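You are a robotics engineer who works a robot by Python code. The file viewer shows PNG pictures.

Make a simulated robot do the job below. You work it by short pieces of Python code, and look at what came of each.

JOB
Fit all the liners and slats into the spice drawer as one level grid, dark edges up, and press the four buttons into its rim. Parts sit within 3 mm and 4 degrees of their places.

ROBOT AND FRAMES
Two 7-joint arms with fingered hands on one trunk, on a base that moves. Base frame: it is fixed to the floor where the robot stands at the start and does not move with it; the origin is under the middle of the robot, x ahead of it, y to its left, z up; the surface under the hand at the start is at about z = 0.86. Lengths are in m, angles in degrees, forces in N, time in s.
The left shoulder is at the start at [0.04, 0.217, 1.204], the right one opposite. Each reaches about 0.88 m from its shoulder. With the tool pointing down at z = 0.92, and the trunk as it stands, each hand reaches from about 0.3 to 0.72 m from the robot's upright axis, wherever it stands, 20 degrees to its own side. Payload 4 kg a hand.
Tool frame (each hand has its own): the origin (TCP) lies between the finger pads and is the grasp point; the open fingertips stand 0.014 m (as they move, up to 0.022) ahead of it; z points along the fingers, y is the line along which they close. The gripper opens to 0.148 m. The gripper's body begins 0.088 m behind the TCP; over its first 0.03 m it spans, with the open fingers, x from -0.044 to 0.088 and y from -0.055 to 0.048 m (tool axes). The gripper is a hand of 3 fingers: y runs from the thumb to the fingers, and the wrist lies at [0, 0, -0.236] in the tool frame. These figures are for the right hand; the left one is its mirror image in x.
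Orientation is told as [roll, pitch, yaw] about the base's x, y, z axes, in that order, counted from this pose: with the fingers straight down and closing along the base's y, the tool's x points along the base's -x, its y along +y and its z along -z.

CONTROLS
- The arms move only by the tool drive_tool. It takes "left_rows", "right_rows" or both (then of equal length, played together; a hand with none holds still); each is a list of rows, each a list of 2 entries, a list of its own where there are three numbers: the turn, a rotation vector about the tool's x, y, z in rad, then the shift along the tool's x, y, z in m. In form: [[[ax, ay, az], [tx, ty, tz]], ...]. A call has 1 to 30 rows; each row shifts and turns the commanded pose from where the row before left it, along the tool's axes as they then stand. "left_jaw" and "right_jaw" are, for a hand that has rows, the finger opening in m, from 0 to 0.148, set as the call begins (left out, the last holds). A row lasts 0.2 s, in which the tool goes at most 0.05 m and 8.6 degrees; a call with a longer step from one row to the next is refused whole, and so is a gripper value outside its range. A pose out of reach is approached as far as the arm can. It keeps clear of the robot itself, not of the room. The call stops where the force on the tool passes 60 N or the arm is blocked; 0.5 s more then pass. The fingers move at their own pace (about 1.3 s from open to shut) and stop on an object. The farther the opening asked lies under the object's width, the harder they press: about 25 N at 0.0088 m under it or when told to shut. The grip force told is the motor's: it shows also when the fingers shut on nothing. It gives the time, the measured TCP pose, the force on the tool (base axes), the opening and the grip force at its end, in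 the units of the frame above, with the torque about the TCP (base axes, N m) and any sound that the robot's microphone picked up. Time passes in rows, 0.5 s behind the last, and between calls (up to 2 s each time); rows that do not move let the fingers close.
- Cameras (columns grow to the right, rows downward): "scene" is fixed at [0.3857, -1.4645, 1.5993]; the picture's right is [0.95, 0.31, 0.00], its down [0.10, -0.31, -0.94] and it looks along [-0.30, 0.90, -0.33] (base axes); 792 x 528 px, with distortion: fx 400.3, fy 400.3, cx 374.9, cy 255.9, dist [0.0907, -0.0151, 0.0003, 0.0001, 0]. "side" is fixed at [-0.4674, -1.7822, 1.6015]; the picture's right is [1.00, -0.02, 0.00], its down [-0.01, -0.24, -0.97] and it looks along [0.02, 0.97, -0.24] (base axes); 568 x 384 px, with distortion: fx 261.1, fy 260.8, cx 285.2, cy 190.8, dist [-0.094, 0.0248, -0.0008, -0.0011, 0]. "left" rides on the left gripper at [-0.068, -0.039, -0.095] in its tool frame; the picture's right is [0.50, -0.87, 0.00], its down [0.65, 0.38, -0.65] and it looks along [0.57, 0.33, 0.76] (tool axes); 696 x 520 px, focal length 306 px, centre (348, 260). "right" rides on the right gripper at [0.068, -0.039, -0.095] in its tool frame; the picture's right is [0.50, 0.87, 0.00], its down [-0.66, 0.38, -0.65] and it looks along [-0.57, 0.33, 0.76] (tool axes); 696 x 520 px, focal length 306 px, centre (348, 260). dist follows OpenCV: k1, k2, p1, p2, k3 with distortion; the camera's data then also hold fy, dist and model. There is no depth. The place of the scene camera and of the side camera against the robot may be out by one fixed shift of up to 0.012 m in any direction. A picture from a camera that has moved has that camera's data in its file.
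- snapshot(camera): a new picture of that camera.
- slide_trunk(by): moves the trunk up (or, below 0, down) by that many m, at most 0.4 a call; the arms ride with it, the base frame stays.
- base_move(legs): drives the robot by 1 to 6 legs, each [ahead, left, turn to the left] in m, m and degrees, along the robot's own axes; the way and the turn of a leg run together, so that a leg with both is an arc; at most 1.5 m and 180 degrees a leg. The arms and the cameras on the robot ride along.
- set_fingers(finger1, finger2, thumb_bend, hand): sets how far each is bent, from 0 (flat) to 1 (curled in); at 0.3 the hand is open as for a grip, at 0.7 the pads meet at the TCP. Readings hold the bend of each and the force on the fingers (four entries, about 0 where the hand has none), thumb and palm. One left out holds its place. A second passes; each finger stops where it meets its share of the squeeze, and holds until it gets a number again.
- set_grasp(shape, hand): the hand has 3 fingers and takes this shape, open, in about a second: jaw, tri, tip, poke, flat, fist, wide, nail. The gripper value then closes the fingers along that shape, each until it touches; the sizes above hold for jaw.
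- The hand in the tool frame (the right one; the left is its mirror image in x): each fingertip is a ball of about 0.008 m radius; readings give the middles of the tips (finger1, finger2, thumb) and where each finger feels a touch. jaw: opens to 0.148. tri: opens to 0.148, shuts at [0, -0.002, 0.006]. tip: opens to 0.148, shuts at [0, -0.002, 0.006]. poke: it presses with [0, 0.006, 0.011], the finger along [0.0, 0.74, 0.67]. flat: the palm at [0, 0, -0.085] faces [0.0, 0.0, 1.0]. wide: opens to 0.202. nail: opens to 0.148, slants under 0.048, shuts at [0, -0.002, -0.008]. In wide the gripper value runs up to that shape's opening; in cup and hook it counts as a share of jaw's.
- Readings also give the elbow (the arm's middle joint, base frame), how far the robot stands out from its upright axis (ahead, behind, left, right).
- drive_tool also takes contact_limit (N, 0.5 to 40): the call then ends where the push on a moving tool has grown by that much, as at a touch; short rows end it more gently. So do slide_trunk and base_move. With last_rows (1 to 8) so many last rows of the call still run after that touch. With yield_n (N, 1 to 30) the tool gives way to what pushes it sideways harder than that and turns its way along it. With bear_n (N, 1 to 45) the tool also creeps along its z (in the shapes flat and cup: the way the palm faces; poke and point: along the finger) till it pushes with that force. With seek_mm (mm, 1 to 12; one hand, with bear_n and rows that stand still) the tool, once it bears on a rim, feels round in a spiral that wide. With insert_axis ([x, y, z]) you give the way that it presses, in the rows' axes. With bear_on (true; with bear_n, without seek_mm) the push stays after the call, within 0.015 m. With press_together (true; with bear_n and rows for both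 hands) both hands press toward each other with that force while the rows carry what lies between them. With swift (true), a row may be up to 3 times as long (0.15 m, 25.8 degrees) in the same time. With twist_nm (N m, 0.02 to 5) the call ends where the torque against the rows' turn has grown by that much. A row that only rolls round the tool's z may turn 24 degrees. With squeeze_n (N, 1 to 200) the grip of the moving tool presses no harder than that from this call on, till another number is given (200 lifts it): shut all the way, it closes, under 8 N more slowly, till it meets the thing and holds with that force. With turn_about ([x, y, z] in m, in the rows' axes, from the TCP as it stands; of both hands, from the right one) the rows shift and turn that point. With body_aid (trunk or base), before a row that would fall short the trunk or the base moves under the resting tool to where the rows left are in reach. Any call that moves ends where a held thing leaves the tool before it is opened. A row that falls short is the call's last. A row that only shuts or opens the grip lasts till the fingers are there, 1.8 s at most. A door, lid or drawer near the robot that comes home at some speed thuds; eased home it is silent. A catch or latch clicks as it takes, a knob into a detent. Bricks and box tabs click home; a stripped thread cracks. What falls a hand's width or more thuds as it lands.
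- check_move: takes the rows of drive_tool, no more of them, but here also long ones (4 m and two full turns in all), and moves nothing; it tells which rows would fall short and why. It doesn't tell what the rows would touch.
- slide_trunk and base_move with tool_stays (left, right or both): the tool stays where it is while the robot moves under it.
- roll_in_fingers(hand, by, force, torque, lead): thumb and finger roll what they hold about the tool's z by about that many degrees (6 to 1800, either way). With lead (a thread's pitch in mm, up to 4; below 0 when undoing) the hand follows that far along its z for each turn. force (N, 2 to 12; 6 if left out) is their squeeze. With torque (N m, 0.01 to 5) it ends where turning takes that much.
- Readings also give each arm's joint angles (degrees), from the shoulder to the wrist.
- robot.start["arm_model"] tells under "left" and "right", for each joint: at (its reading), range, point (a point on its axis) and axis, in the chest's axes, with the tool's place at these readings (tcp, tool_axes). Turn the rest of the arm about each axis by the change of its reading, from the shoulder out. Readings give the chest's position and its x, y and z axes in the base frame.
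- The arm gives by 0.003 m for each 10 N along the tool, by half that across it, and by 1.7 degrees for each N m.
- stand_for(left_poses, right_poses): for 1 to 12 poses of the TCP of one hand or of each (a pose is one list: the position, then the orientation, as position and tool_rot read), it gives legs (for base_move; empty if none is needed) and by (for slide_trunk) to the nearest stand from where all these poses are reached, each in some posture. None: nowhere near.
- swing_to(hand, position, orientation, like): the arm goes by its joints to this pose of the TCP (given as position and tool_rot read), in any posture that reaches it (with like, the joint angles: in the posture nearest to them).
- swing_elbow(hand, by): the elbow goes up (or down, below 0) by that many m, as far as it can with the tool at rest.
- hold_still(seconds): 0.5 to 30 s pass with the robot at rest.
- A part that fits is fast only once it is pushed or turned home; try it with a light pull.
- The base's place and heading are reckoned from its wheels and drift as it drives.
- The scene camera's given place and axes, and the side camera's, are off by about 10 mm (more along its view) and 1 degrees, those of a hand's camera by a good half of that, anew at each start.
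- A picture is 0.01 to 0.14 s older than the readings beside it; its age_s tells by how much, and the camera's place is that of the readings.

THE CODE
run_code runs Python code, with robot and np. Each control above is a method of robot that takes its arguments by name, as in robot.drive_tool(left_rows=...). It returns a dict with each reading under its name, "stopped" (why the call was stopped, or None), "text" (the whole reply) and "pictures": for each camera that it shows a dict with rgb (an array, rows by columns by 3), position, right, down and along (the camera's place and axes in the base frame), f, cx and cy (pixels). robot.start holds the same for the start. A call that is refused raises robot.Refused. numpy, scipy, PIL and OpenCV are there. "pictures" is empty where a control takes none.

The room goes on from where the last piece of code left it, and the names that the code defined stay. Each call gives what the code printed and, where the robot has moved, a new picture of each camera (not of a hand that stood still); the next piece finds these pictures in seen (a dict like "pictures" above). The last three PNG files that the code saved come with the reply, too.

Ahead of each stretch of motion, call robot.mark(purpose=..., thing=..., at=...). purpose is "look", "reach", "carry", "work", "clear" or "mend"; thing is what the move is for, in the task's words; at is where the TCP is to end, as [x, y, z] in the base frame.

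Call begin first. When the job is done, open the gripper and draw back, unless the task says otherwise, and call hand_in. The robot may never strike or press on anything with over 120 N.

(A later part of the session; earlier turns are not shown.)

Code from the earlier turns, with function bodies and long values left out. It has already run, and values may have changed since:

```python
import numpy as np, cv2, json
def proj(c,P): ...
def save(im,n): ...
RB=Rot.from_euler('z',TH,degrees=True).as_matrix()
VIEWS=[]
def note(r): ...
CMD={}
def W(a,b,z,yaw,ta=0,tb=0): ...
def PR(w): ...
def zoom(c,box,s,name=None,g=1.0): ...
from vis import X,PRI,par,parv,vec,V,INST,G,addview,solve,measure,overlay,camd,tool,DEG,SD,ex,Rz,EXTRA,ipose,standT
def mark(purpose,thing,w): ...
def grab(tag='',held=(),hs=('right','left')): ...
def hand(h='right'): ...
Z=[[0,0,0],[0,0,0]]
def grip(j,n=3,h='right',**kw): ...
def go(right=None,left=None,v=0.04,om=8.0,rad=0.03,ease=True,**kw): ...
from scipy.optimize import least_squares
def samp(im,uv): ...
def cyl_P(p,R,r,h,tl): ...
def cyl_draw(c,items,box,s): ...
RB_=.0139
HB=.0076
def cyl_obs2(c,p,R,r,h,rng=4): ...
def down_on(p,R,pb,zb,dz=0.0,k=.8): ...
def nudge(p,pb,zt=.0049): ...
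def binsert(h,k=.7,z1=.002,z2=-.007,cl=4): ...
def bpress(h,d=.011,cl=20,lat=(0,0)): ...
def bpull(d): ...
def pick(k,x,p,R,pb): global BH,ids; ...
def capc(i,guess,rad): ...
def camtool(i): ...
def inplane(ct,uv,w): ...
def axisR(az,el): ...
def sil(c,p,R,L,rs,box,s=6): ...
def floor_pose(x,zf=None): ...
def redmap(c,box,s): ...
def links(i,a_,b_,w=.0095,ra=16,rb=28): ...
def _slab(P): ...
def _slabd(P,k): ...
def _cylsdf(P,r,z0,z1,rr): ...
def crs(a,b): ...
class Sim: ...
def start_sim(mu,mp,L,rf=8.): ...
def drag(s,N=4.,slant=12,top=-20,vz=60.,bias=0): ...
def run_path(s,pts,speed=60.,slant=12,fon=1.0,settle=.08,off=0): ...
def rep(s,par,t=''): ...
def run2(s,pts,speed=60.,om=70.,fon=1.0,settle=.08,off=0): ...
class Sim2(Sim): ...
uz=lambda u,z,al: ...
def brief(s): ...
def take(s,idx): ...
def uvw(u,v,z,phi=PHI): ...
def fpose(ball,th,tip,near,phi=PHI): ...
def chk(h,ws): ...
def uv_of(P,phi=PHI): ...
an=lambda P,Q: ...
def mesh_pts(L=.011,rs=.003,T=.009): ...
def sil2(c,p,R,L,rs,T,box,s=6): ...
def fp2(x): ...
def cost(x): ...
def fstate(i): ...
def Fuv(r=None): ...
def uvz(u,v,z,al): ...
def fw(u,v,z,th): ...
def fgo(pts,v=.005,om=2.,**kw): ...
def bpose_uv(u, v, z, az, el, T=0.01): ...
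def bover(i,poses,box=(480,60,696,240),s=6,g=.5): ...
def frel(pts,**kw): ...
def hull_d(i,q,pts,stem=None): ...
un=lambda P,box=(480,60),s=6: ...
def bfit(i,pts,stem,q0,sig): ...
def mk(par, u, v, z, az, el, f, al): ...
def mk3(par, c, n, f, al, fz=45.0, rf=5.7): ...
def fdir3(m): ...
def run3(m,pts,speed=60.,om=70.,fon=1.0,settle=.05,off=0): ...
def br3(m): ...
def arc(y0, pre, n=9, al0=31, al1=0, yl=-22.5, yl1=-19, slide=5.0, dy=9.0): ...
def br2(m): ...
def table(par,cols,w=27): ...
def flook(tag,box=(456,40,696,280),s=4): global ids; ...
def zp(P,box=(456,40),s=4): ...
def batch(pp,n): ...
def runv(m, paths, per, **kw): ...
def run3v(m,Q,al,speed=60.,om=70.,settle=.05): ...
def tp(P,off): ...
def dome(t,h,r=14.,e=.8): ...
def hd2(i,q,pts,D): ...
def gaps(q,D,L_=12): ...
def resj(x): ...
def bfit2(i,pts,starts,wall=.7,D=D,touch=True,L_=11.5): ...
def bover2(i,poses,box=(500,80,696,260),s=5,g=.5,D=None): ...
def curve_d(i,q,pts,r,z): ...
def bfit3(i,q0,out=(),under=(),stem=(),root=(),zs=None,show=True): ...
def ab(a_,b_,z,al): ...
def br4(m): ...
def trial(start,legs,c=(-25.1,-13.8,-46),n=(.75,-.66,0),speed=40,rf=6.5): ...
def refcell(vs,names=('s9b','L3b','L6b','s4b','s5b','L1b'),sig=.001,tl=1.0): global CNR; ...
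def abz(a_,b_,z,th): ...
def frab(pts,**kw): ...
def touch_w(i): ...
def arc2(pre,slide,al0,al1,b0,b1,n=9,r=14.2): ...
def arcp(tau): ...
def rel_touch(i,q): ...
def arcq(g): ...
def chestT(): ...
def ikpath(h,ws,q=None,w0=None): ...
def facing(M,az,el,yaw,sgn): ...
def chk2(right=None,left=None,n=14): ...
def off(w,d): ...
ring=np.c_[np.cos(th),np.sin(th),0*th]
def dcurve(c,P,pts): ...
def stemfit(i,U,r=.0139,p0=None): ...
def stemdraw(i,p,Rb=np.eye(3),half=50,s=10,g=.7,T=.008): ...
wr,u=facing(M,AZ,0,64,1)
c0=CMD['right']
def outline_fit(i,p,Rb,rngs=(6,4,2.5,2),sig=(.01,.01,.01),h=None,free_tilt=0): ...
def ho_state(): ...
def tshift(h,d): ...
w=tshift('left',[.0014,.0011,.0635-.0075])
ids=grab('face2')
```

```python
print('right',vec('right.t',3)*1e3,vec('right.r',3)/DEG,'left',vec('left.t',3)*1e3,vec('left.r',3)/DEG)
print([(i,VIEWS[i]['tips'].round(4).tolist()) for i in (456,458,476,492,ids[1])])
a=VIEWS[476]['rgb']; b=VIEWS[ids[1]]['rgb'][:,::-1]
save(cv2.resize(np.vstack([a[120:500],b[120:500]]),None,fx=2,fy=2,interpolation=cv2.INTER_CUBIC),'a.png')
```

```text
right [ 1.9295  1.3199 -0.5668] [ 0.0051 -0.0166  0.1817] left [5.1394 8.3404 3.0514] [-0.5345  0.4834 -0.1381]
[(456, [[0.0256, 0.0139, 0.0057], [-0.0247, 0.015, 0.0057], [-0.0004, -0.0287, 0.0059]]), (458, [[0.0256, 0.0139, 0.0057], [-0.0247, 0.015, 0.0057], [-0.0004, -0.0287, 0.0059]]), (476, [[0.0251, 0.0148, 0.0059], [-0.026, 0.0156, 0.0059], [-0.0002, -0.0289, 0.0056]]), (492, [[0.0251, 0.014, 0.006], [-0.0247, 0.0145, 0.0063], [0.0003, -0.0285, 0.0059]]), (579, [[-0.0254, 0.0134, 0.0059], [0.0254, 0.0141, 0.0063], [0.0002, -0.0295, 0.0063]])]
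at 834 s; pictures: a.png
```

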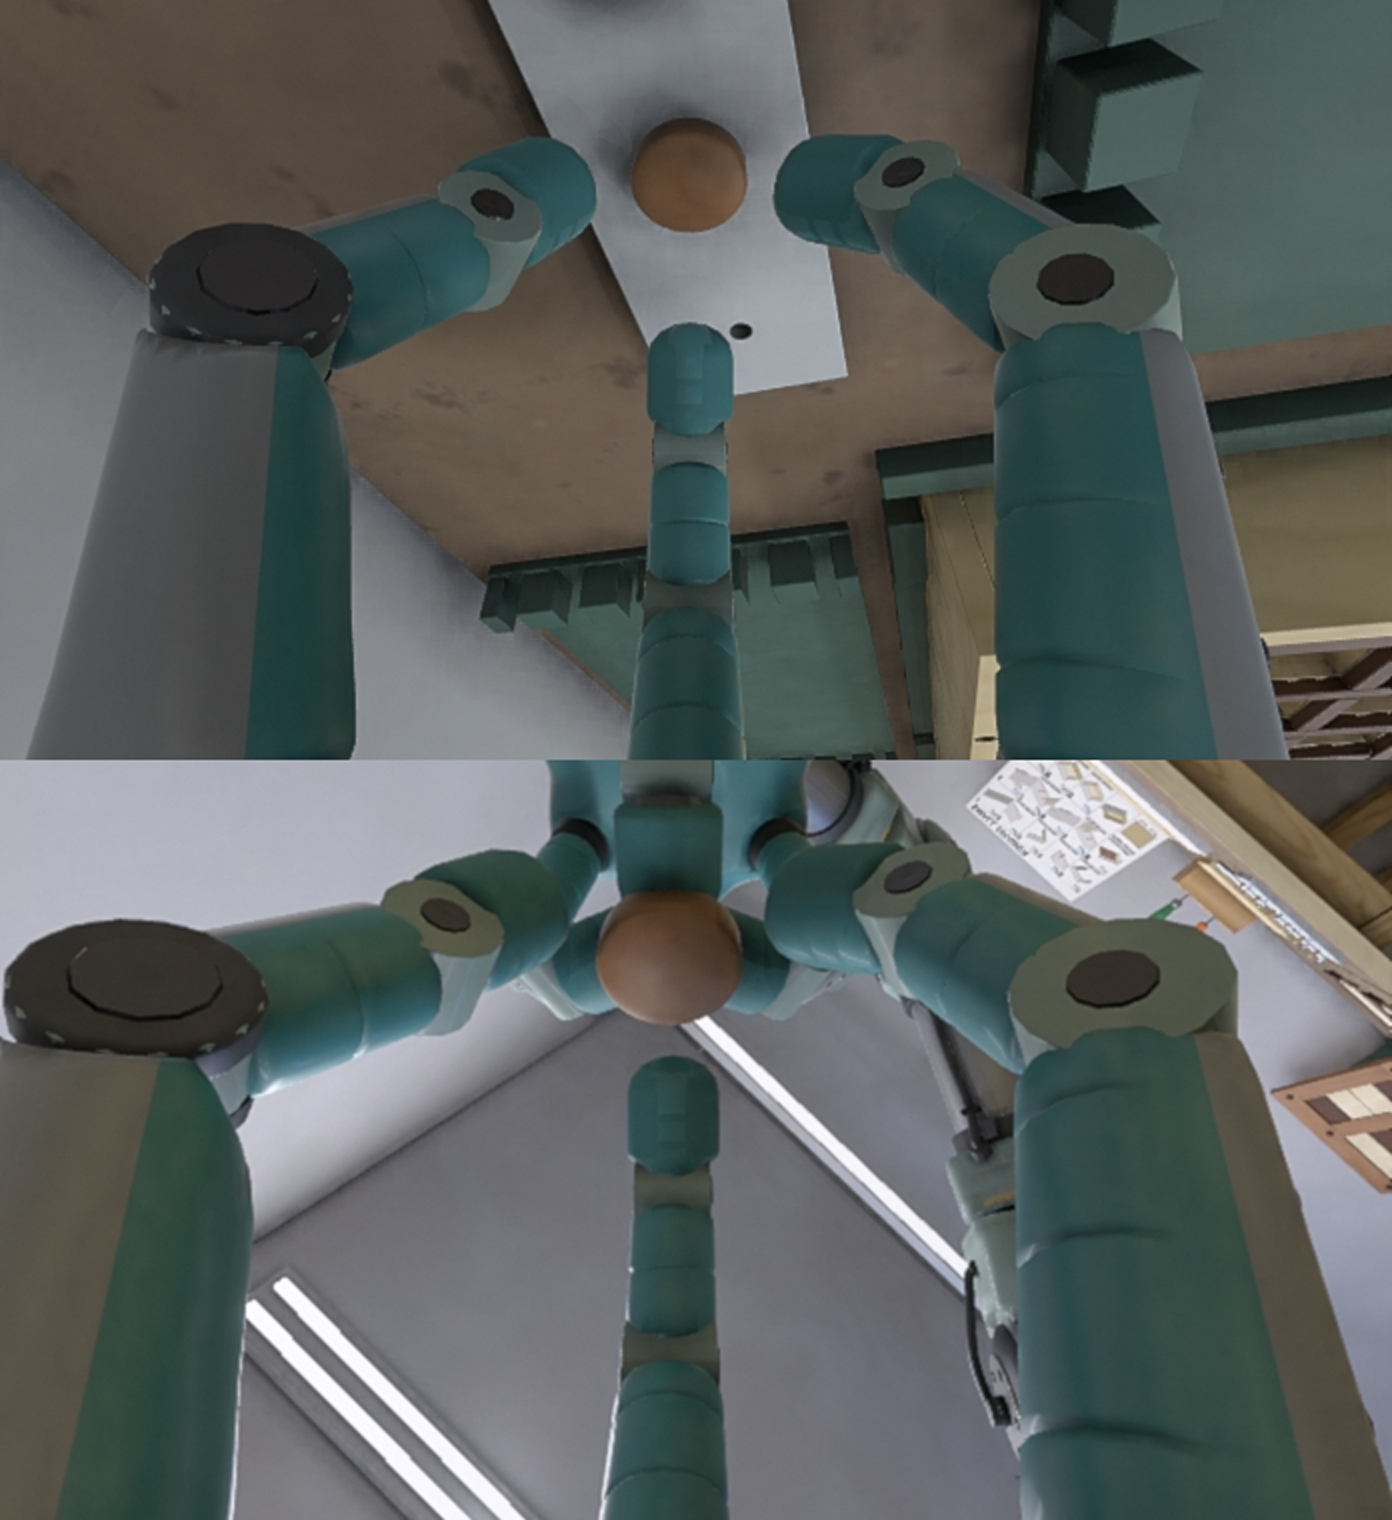

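```python
cr=camtool(476); cl=camtool(ids[1]); MX=np.array([-1,1,1.])
FR=np.array([(492,204),(258,277),(903,172),(1076,280),(691,322),(690,435),(690,521),(690,583)],float); FL=np.array([(445,154),(145,220),(908,116),(1113,218),(674,296),(674,414),(674,507),(672,575)],float)
FR=(FR+.5)/2-.5+[0,120]; FL=(FL+.5)/2-.5+[0,120]; FL[:,0]=695-FL[:,0]
for k,rad in ((0,14),(2,14),(3,26)):
    a=capc(476,FR[k],rad); b=capc(ids[1],FL[k],rad); print(k,FR[k],a.round(2),FL[k],b.round(2))
    if np.linalg.norm(a-FR[k])<1.5 and np.linalg.norm(b-FL[k])<1.5: FR[k]=a; FL[k]=b
def rayt(c,uv): return c['right']*(uv[0]-c['cx'])/c['f']+c['down']*(uv[1]-c['cy'])/c['f']+c['along']
def onpl(c,uv,n,w): d=rayt(c,uv); return c['position']+d*(w-c['position']@n)/(d@n)
nT=np.array([1.,0,0]); n1=np.array([.5,-.866,0]); rT=np.array([0,-1.,0]); r1=np.array([.866,.5,0]); r2=np.array([-.866,.5,0])
for w in (.0085,.0095,.0105,.012,.0135):
    P=[onpl(cr,FR[0],nT,w),onpl(cr,FR[2],n1,w),onpl(cr,FR[1],nT,w),onpl(cr,FR[3],n1,w)]
    print(w,'DIP thumb',(np.array([P[0]@rT,P[0][2]])*1e3).round(1),'f1',(np.array([P[1]@r1,P[1][2]])*1e3).round(1),'PIP thumb',(np.array([P[2]@rT,P[2][2]])*1e3).round(1),'f1',(np.array([P[3]@r1,P[3][2]])*1e3).round(1))
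P=np.array([onpl(cr,FR[0],nT,.0095),onpl(cr,FR[1],nT,.012),onpl(cr,FR[2],n1,.0095),onpl(cr,FR[3],n1,.0095),onpl(cr,FR[4],r2,.024),onpl(cr,FR[5],r2,.031),onpl(cr,FR[6],r2,.040),onpl(cr,FR[7],r2,.046)])
print((P*1e3).round(1)); print('res with present calibration',(proj(cl,P*MX)-FL).round(1))
```

```text
0 [245.75 221.75] [245.88 221.39] [472.75 196.75] [472.64 197.34]
2 [451.25 205.75] [451.13 205.57] [241.25 177.75] [241.65 178.31]
3 [537.75 259.75] [537.11 259.08] [138.75 228.75] [139.02 229.31]
0.0085 DIP thumb [ 38.8 -16.8] f1 [ 44.4 -12.5] PIP thumb [ 57.6 -45.1] f1 [ 55.4 -44.5]
0.0095 DIP thumb [ 38.8 -18.1] f1 [ 44.4 -13.9] PIP thumb [ 57.2 -46. ] f1 [ 55.2 -45.4]
0.0105 DIP thumb [ 38.7 -19.4] f1 [ 44.3 -15.3] PIP thumb [ 56.9 -46.8] f1 [ 55.  -46.2]
0.012 DIP thumb [ 38.7 -21.3] f1 [ 44.2 -17.4] PIP thumb [ 56.4 -48. ] f1 [ 54.6 -47.5]
0.0135 DIP thumb [ 38.7 -23.3] f1 [ 44.2 -19.5] PIP thumb [ 55.9 -49.3] f1 [ 54.3 -48.8]
[[  9.5 -38.8 -18.1]
 [ 12.  -56.4 -48. ]
 [ 43.2  14.  -13.9]
 [ 52.6  19.4 -45.4]
 [-20.4  12.6   8.4]
 [-26.6  16.  -18.7]
 [-34.4  20.5 -33.2]
 [-39.5  23.5 -43. ]]
res with present calibration [[-1.4 -1.7]
 [-2.6 -2.9]
 [ 1.5 -0.2]
 [ 4.2 -0.5]
 [-1.5 -0.1]
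 [-0.4  0.1]
 [-0.2 -0.6]
 [-1.1 -1.6]]
at 834 s; pictures: none, as the robot has not moved
```

```python
def adj(c,x):
    R=ex(x[3:]); return dict(c,position=c['position']+x[:3],right=R@c['right'],down=R@c['down'],along=R@c['along'])
wt=np.array([1,.5,1,1,.7,.7,.7,.5])[:,None]
s=least_squares(lambda x: np.r_[((proj(adj(cl,x),P*MX)-FL)*wt).ravel(),x[:3]/.003,x[3:]/(.15*DEG)],np.zeros(6),x_scale=1e-3); LADJ=s.x
print('left cam change',(LADJ[:3]*1e3).round(2),(LADJ[3:]/DEG).round(2),'res',s.fun[:16].round(1))
def hull_res(c,p,Rb,pts,r=.01395,h=.008,dome=.0012):
    Pm=np.vstack([ring[::4]*r+[0,0,-.0003],ring[::4]*r-[0,0,h],ring[::4]*(r-.001)+[0,0,.0003],ring[::4]*.006+[0,0,dome]])
    uv=proj(c,p+Pm@Rb.T).astype(np.float32); H=cv2.convexHull(uv*64)
    return np.array([-cv2.pointPolygonTest(H,(float(x*64),float(y*64)),True)/64 for x,y in pts])
def numjac(f,st): return lambda x: np.array([(f(x+d)-f(x-d))/(2*d.sum()) for d in np.diag(st)]).T
def edge_pts(rgb,cen,angs,r0,r1):
    im=rgb.astype(np.float32); out=[]
    for a in np.radians(angs):
        n=np.array([np.cos(a),np.sin(a)]); s=np.arange(r0,r1,.2); L=cen+s[:,None]*n
        q=samp(im,L); ch=(q[:,0]-.5*(q[:,1]+q[:,2]))/(q.sum(1)+30); 
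        g=np.linalg.norm(samp(im,L-.7*n)-samp(im,L+.7*n),axis=1); j=g.argmax(); w=np.clip(g[max(0,j-5):j+6]-.6*g[j],0,None); out.append(cen+(w*s[max(0,j-5):j+6]).sum()/w.sum()*n)
    return np.array(out)
c=VIEWS[ids[1]]; bx=(328,185)
im=zoom(c,(316,176,406,262),12,g=.6).copy(); 
E=edge_pts(c['rgb'],np.array([361.,217.]),np.arange(-45,230,7.5),30,41)
for x in E: cv2.circle(im,tuple(int(k*16) for k in (x-(316,176)+.5)*12-.5),30,(255,0,0),-1,cv2.LINE_AA,4)
save(im,'a.png')
save(zoom(VIEWS[ids[0]],(300,120,400,300),6,g=.7),'b.png')
```

```text
left cam change [ 0.31 -0.02  0.86] [-0.1   0.01 -0.02] res [-0.4 -1.1  0.6 -0.6  0.2 -0.1  0.6  0.5 -1.1  0.3 -0.4  0.9 -0.3  0.6 -0.7  0.1]
at 834 s; pictures: a.png, b.png
```

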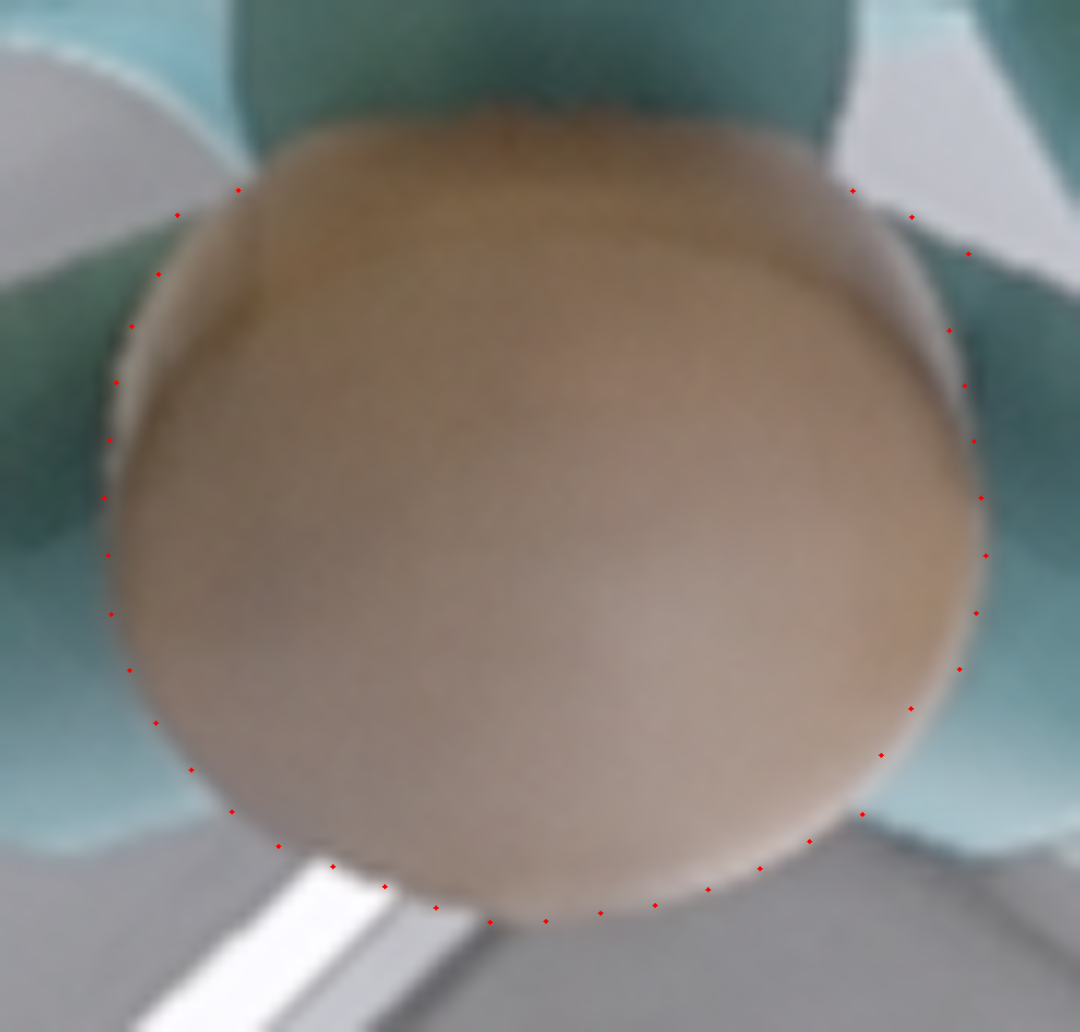

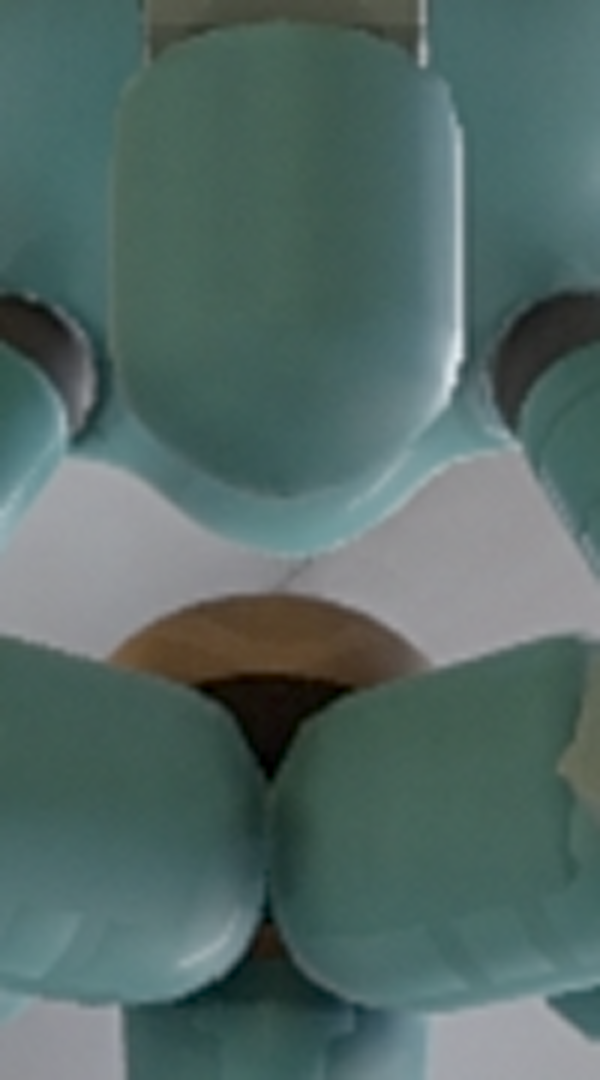

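```python
ang=np.arange(-45,230,7.5); good=((ang>-28)&(ang<20))|((ang>40)&(ang<215))
cl2=adj(cl,LADJ); pr,Rr=tool(ids[0]); pl,Rl=tool(ids[1]); Rrel=Rl.T@Rr
f=lambda x: hull_res(cl2,x,Rrel,E[good]); s=least_squares(f,[0,0,.006],jac=numjac(f,[1e-4]*3),x_scale=1e-3,loss='soft_l1',f_scale=.3); print('face (rim top) in left tool',(s.x*1e3).round(2),np.abs(s.fun).mean().round(2))
cR=camtool(ids[0]); B_=(300,120)
und=np.array(zp([(195,685),(235,677),(275,674),(320,678),(355,688)],B_,6)); fac=np.array(zp([(115,660),(160,622),(215,600),(275,593),(335,603),(390,630),(428,665)],B_,6))
for lat in (None,(0,.0003)):
    def f2(x):
        p=x[:3].copy()
        return np.r_[dcurve(cR,p+.01395*ring,und),dcurve(cR,p+[0,0,x[3]]+.01395*ring,fac),(x[3]-.008)/.0005*.3,((p[:2]-lat)/.0002*.3 if lat else [0,0])]
    s2=least_squares(f2,[0,0,-.001,.008],x_scale=1e-3); print('underside in right tool',(s2.x*1e3).round(2),s2.fun.round(1))
# near left finger's centre line in the right camera
xc=np.mean([113,463]); uvc=np.array(zp([(xc,260)],B_,6))[0]; wd=(463-113)/6
d=rayt(cR,uvc); Pf=cR['position']+d*(305.5*.0204/wd); print('left finger in right tool',(Pf*1e3).round(1),'lateral',(Pf@np.array([.5,.866,0])*1e3).round(2))
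print('lateral axis of the right camera, in left tool',(Rrel@np.array([.5,.866,0])).round(2), 'kin left origin in right tool',(Rr.T@(pl-pr)*1e3).round(1))
```

```text
face (rim top) in left tool [-1.98 -1.5   4.54] 0.29
underside in right tool [-4.11  3.    2.49  9.33] [ 0.2  0.3  0.1 -0.1 -0.1  0.1 -0.1 -0.2 -0.3 -0.2  0.1  0.2  0.8  0.   0. ]
underside in right tool [ 0.04  0.62 -4.25  8.54] [ 0.2  0.2 -0.  -0.2 -0.1  0.9  0.1 -0.4 -0.6 -0.4  0.2  0.8  0.3  0.1  0.5]
left finger in right tool [ 31.2 -15.8   7.4] lateral 1.96
lateral axis of the right camera, in left tool [ 0.5   0.86 -0.  ] kin left origin in right tool [ 1.3  1.9 17.7]
at 834 s; pictures: none, as the robot has not moved
```

```python
def left_face(i,guess,cen=None,angs=np.arange(-25,215,7.5),show=True,Rb=None):
    c=adj(camtool(i),LADJ); Rb=np.diag([1,-1,-1.]) if Rb is None else Rb
    x=np.array(guess,float)
    for rng in (5,2.5):
        cen=proj(c,x+[0,0,.002]); 
        Pm=np.vstack([ring[::4]*.01395+[0,0,-.0003],ring[::4]*.01395-[0,0,.008]]); uv=proj(c,x+Pm@Rb.T); H=cv2.convexHull(uv.astype(np.float32))[:,0]
        aa=np.arctan2(*(H-cen).T[::-1]); o=np.argsort(aa); rr=np.interp(np.radians(angs),aa[o],np.linalg.norm(H-cen,axis=1)[o],period=2*np.pi)
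        E=np.vstack([edge_pts(VIEWS[i]['rgb'],cen,[a],r_-rng,r_+rng) for a,r_ in zip(angs,rr)])
        f=lambda x: hull_res(c,x,Rb,E); s=least_squares(f,x,jac=numjac(f,[1e-4]*3),x_scale=1e-3,loss='cauchy',f_scale=.4); x=s.x
    d=x-c['position']; ax=x-d*(x[:2]@d[:2])/(d[:2]@d[:2])
    print('face in left tool',(x*1e3).round(2),'on-axis reading',(ax*1e3).round(2),'med %.2f'%np.median(abs(s.fun)))
    if show:
        box=np.r_[cen-50,cen+50].astype(int); im=zoom(VIEWS[i],box,9,g=.6).copy()
        for q in E: cv2.circle(im,tuple(int(k*16) for k in (q-box[:2]+.5)*9-.5),30,(0,0,255),-1,cv2.LINE_AA,4)
        for q in proj(c,x+Pm[::3]@Rb.T): cv2.circle(im,tuple(int(k*16) for k in (q-box[:2]+.5)*9-.5),18,(255,0,0),-1,cv2.LINE_AA,4)
        save(im,'a.png')
    return x,ax
x,ax=left_face(ids[1],[-.002,-.0015,.0045],show=False)
r=go(left=[tshift('left',[-.0009,-.001,.0036])],v=.002,om=1,contact_limit=2,still=1); hand('left'); hand()
ids=grab('face3'); x,ax=left_face(ids[1],[0,0,.002])
pr,Rr=tool(ids[0]); pl,Rl=tool(ids[1]); print('kin right TCP in left tool',(Rl.T@(pr-pl)*1e3).round(1))
save(np.hstack([zoom(VIEWS[ids[0]],(248,130,448,330),4,g=.8),zoom(VIEWS[ids[1]],(258,130,458,330),4,g=.8)]),'b.png')
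```

```text
face in left tool [-2.   -1.55  4.53] on-axis reading [ 0.23 -0.47  8.06] med 0.23
t=835.5 left cmd [-0.0052 -0.006   1.0805] [114.8  -78.41 -44.18] err [ 0.4 -0.8  0.9  0.1  0.1  0.1] F [-0.1  0.5 -0.1] T [0.   0.01 0.01] w 0.0411 g 0.0 q [  34    3  -39  111 -119   62   37]
   ['stops so far: 1, the hardest at 65 N']
  tips [[-25.4, 13.4, 5.9], [25.4, 14.1, 6.3], [0.2, -29.5, 6.3]] ff [0.0, 0.0, 0.0, 0.0, 0.1, 0.0] w 0.0411 g 0.0 [('right_touch', [[0.0018, 0.0019, -0.009], [-0.0012, 0.0021, -0.0078], [-0.0002, -0.002, -0.01]])]
  tips [[6.8, 5.7, -9.4], [-6.4, 6.1, -8.4], [0.5, -9.4, -9.0]] ff [3.5, 4.0, 0.0, 0.0, 3.2, 0.1] w 0.0034 g 5.2 [('right_touch', [[0.0018, 0.0019, -0.009], [-0.0012, 0.0021, -0.0078], [-0.0002, -0.002, -0.01]])]
face in left tool [-1.04 -0.87  0.41] on-axis reading [ 0.14 -0.3   2.18] med 0.35
kin right TCP in left tool [ 0.6 -1.4 12.5]
at 835 s; pictures: scene, left, side, a.png, b.png
```

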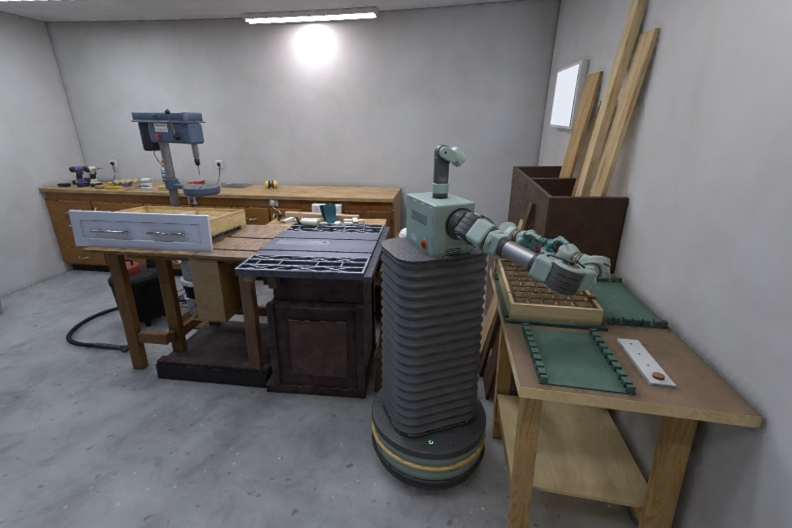

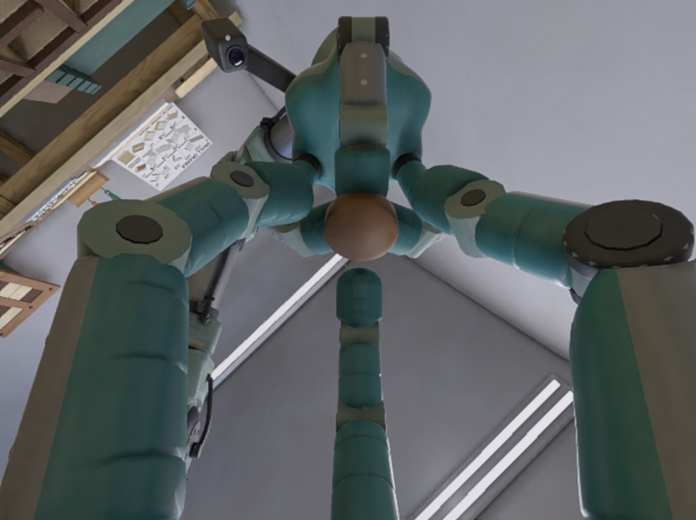

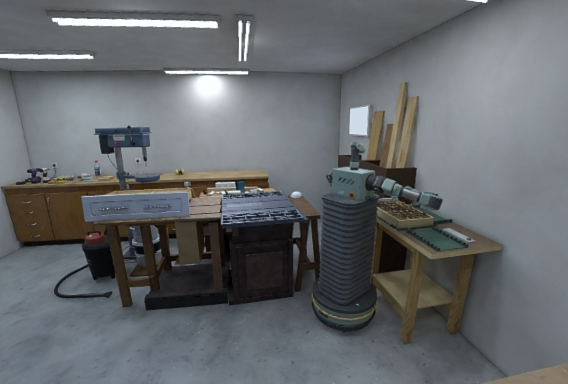

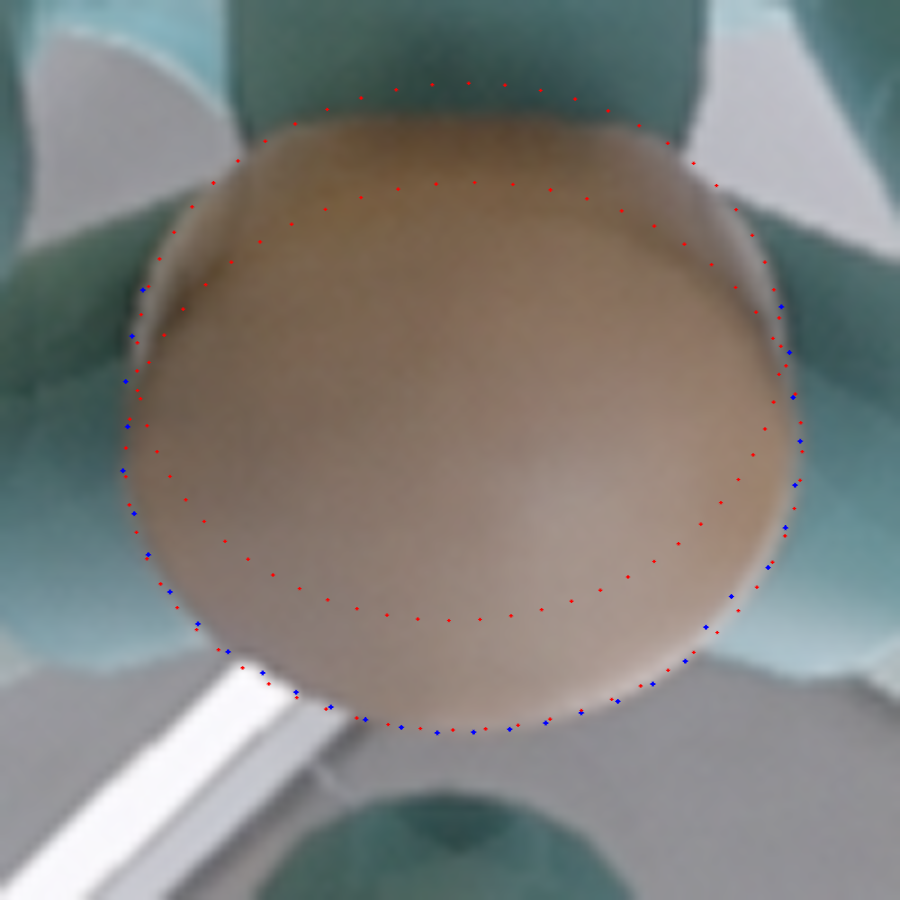

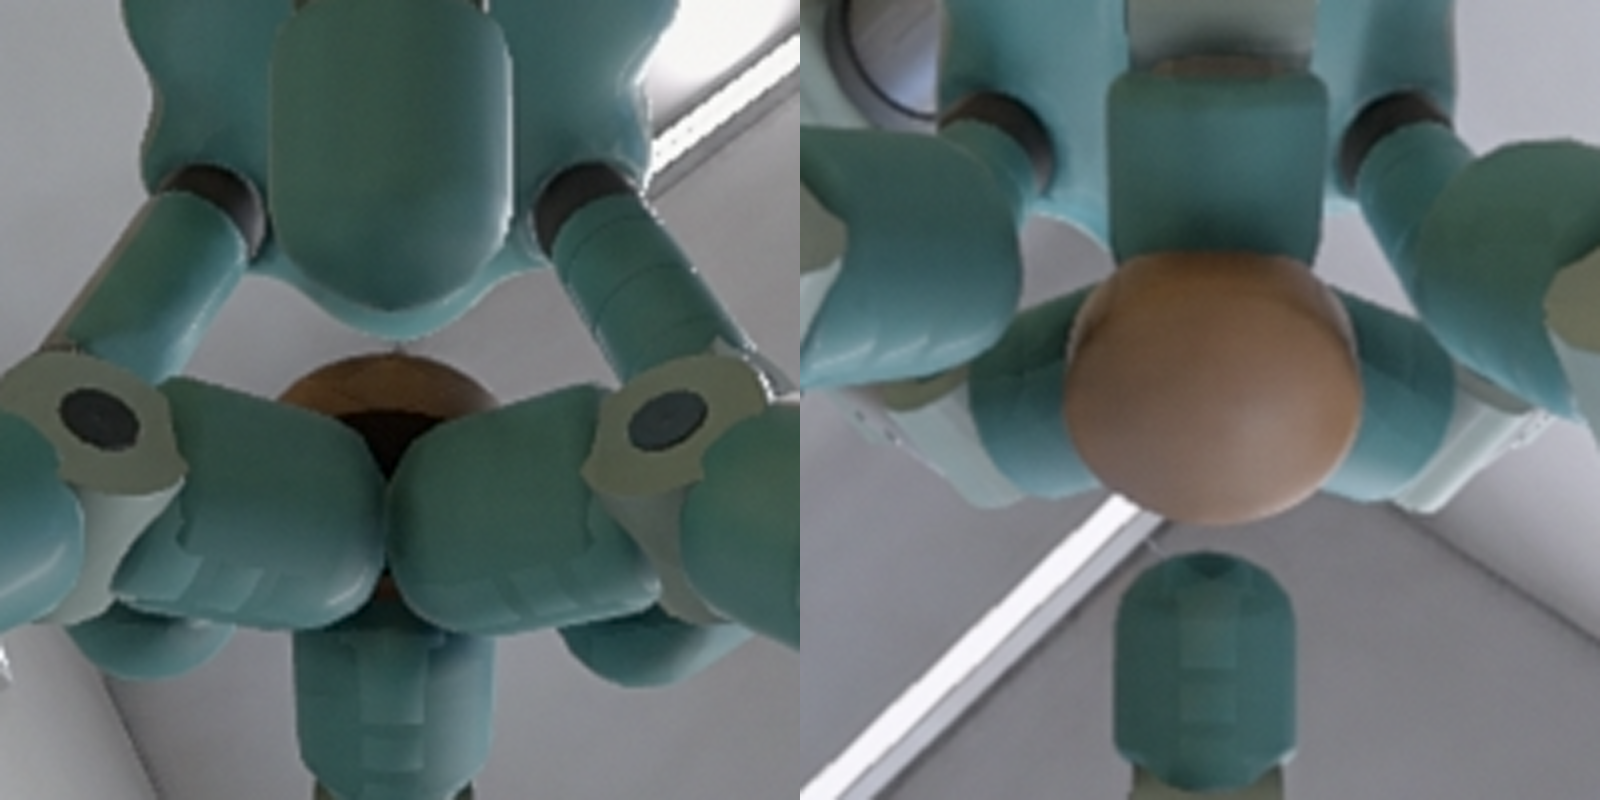

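```python
r=grip(0.0,n=4,h='left',squeeze_n=7); hand()
print('right F',(np.array(r['right_force'])@RB).round(1))
ids=grab('face4'); x,ax=left_face(ids[1],[0,0,.002],angs=np.r_[np.arange(15,65,7.5),np.arange(120,170,7.5)])
save(np.hstack([zoom(VIEWS[ids[0]],(248,130,448,330),4,g=.8),zoom(VIEWS[ids[1]],(258,130,458,330),4,g=.8)]),'b.png')
```

```text
t=837.6 None F [ 0.7 -0.1 -0.4] T [ 0.04 -0.03  0.  ]
  tips [[-17.1, 9.8, 5.9], [17.5, 9.2, 5.0], [-0.4, -19.9, 6.6]] ff [6.5, 5.9, 0.1, 0.0, 6.8, 0.1] w 0.0236 g 7.4 [('left_touch', [[-0.0123, 0.0074, 0.0061], [0.0124, 0.0075, 0.0055], [0.0001, -0.0145, 0.0065]]), ('right_touch', [[0.0016, 0.0014, -0.0075], [-0.0014, 0.0032, -0.0076], [-0.0002, -0.0017, -0.0083]])]
  tips [[6.8, 5.7, -9.4], [-6.4, 6.1, -8.4], [0.5, -9.4, -9.0]] ff [3.6, 4.0, 0.0, 0.0, 2.8, 0.0] w 0.0034 g 5.4 [('left_touch', [[-0.0123, 0.0074, 0.0061], [0.0124, 0.0075, 0.0055], [0.0001, -0.0145, 0.0065]]), ('right_touch', [[0.0016, 0.0014, -0.0075], [-0.0014, 0.0032, -0.0076], [-0.0002, -0.0017, -0.0083]])]
right F [-1.2 -0.5  0.2]
face in left tool [ 1.01 -0.04  1.39] on-axis reading [ 0.21 -0.43  0.21] med 0.23
at 838 s; pictures: scene, left, side, a.png, b.png
```

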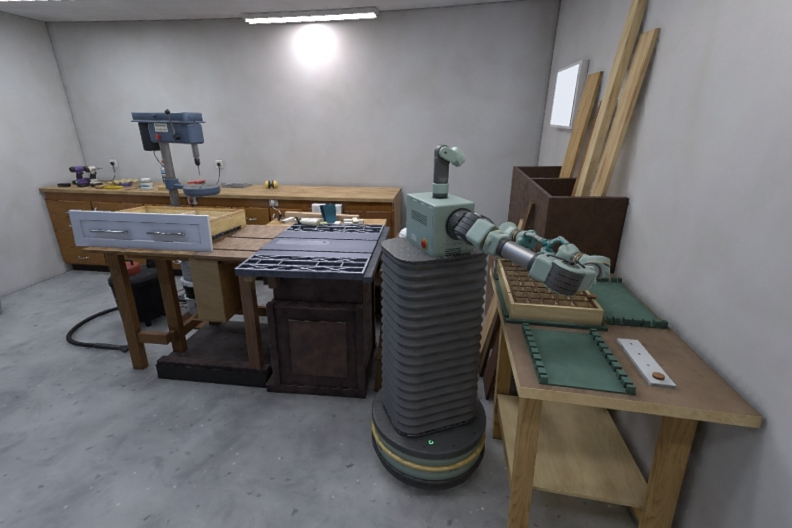

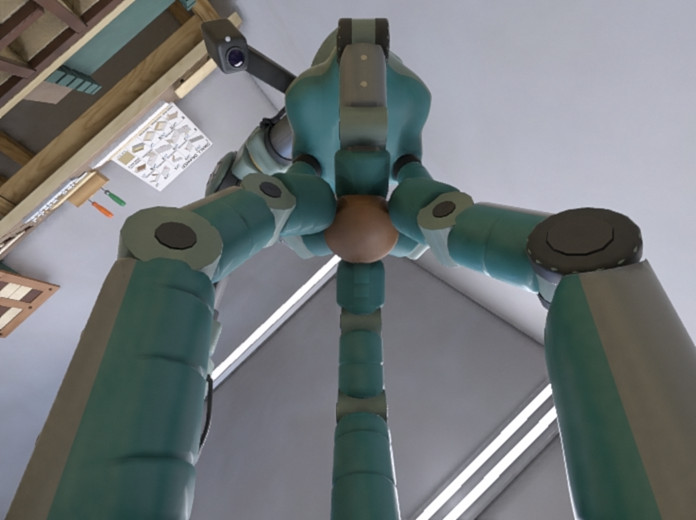

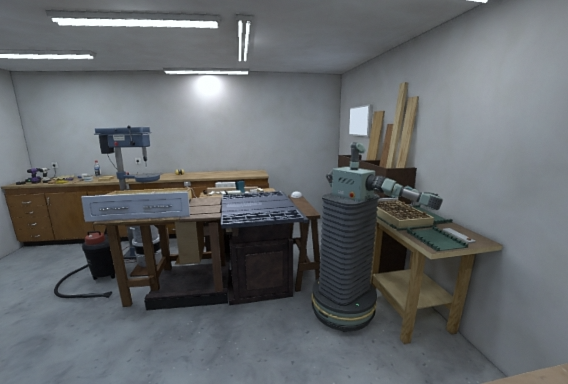

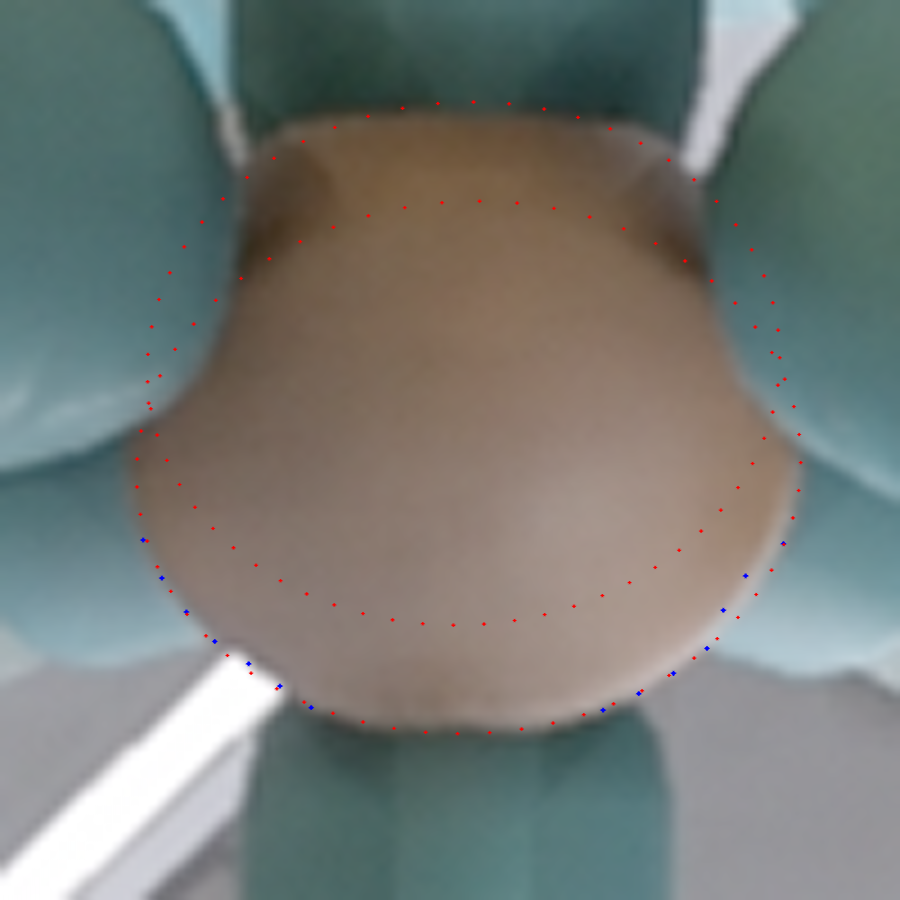

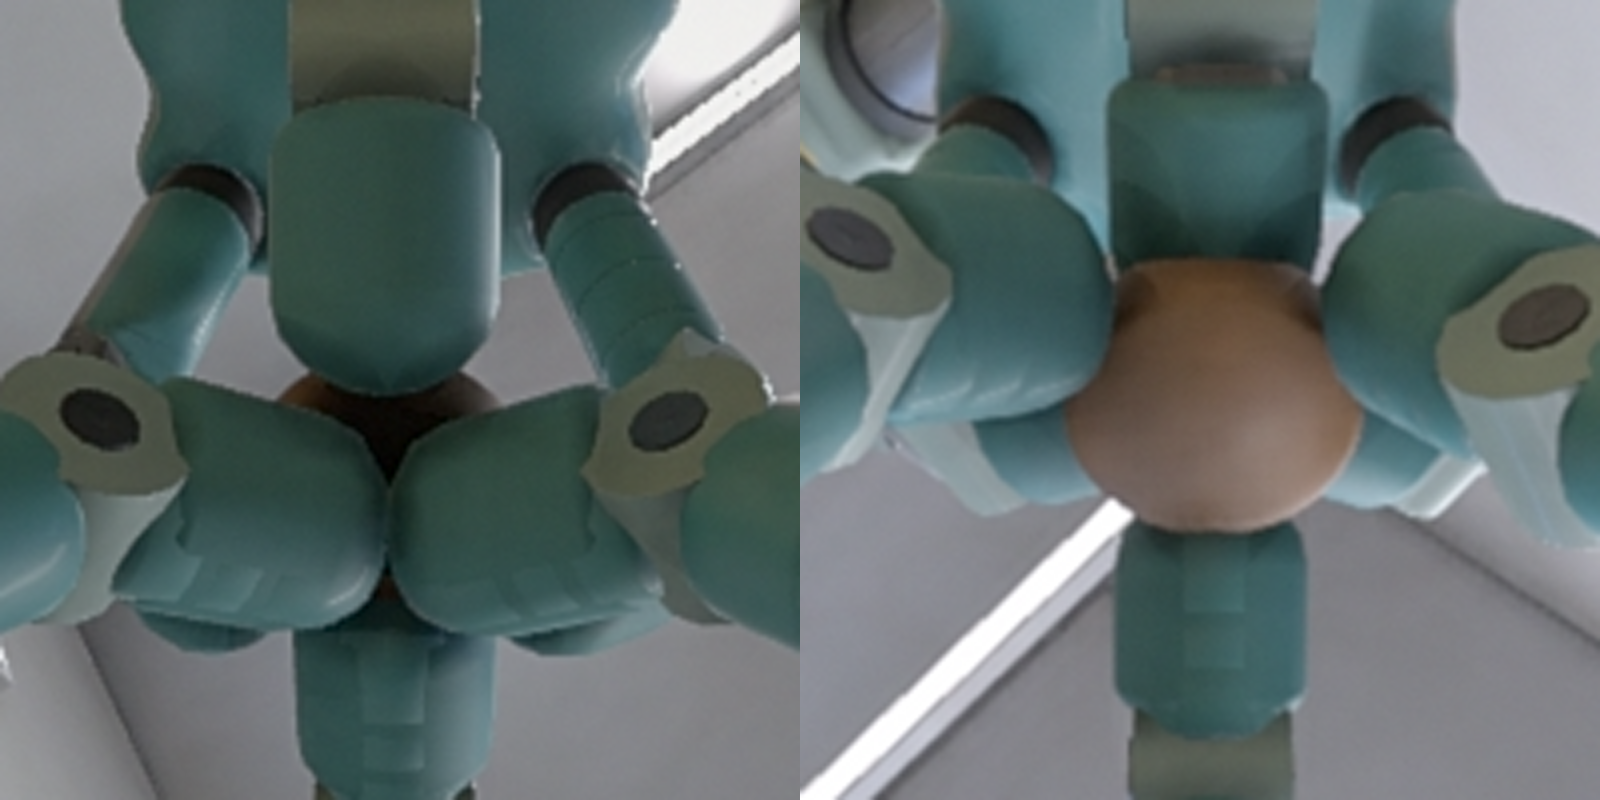

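```python
mark('mend','button',tshift('right',[0,0,-.045]))
rows=[Z,[[0,0,0],[0,0,-.0005]],[[0,0,0],[0,0,-.001]],[[0,0,0],[0,0,-.0025]],[[0,0,0],[0,0,-.005]],[[0,0,0],[0,0,-.009]],[[0,0,0],[0,0,-.012]],[[0,0,0],[0,0,-.010]],[[0,0,0],[0,0,-.005]]]
r=note(robot.drive_tool(right_rows=rows,right_jaw=.016,squeeze_n=12)); CMD['right']=tshift('right',[0,0,-.045]); print(r['stopped']); hand('left'); hand()
ids=grab('handed')
save(np.hstack([zoom(VIEWS[ids[0]],(288,120,408,240),7,g=.7),zoom(VIEWS[ids[1]],(300,165,420,285),7,g=.7)]),'b.png')
```

```text
None
  tips [[-17.1, 9.8, 5.9], [16.8, 10.7, 5.5], [-0.2, -18.8, 4.4]] ff [6.5, 6.2, 0.1, 0.0, 6.7, 0.0] w 0.0247 g 7.1 [('left_touch', [[-0.0121, 0.0082, 0.0057], [0.0119, 0.0069, 0.0068], [0.0003, -0.0129, 0.006]])]
  tips [[12.9, 8.0, -9.7], [-14.5, 7.7, -7.3], [-0.4, -15.8, -8.6]] ff [0.0, 0.1, 0.0, 0.1, 0.0, 0.1] w 0.0154 g 0.1 [('left_touch', [[-0.0121, 0.0082, 0.0057], [0.0119, 0.0069, 0.0068], [0.0003, -0.0129, 0.006]])]
at 841 s; pictures: scene, right, side, b.png
```

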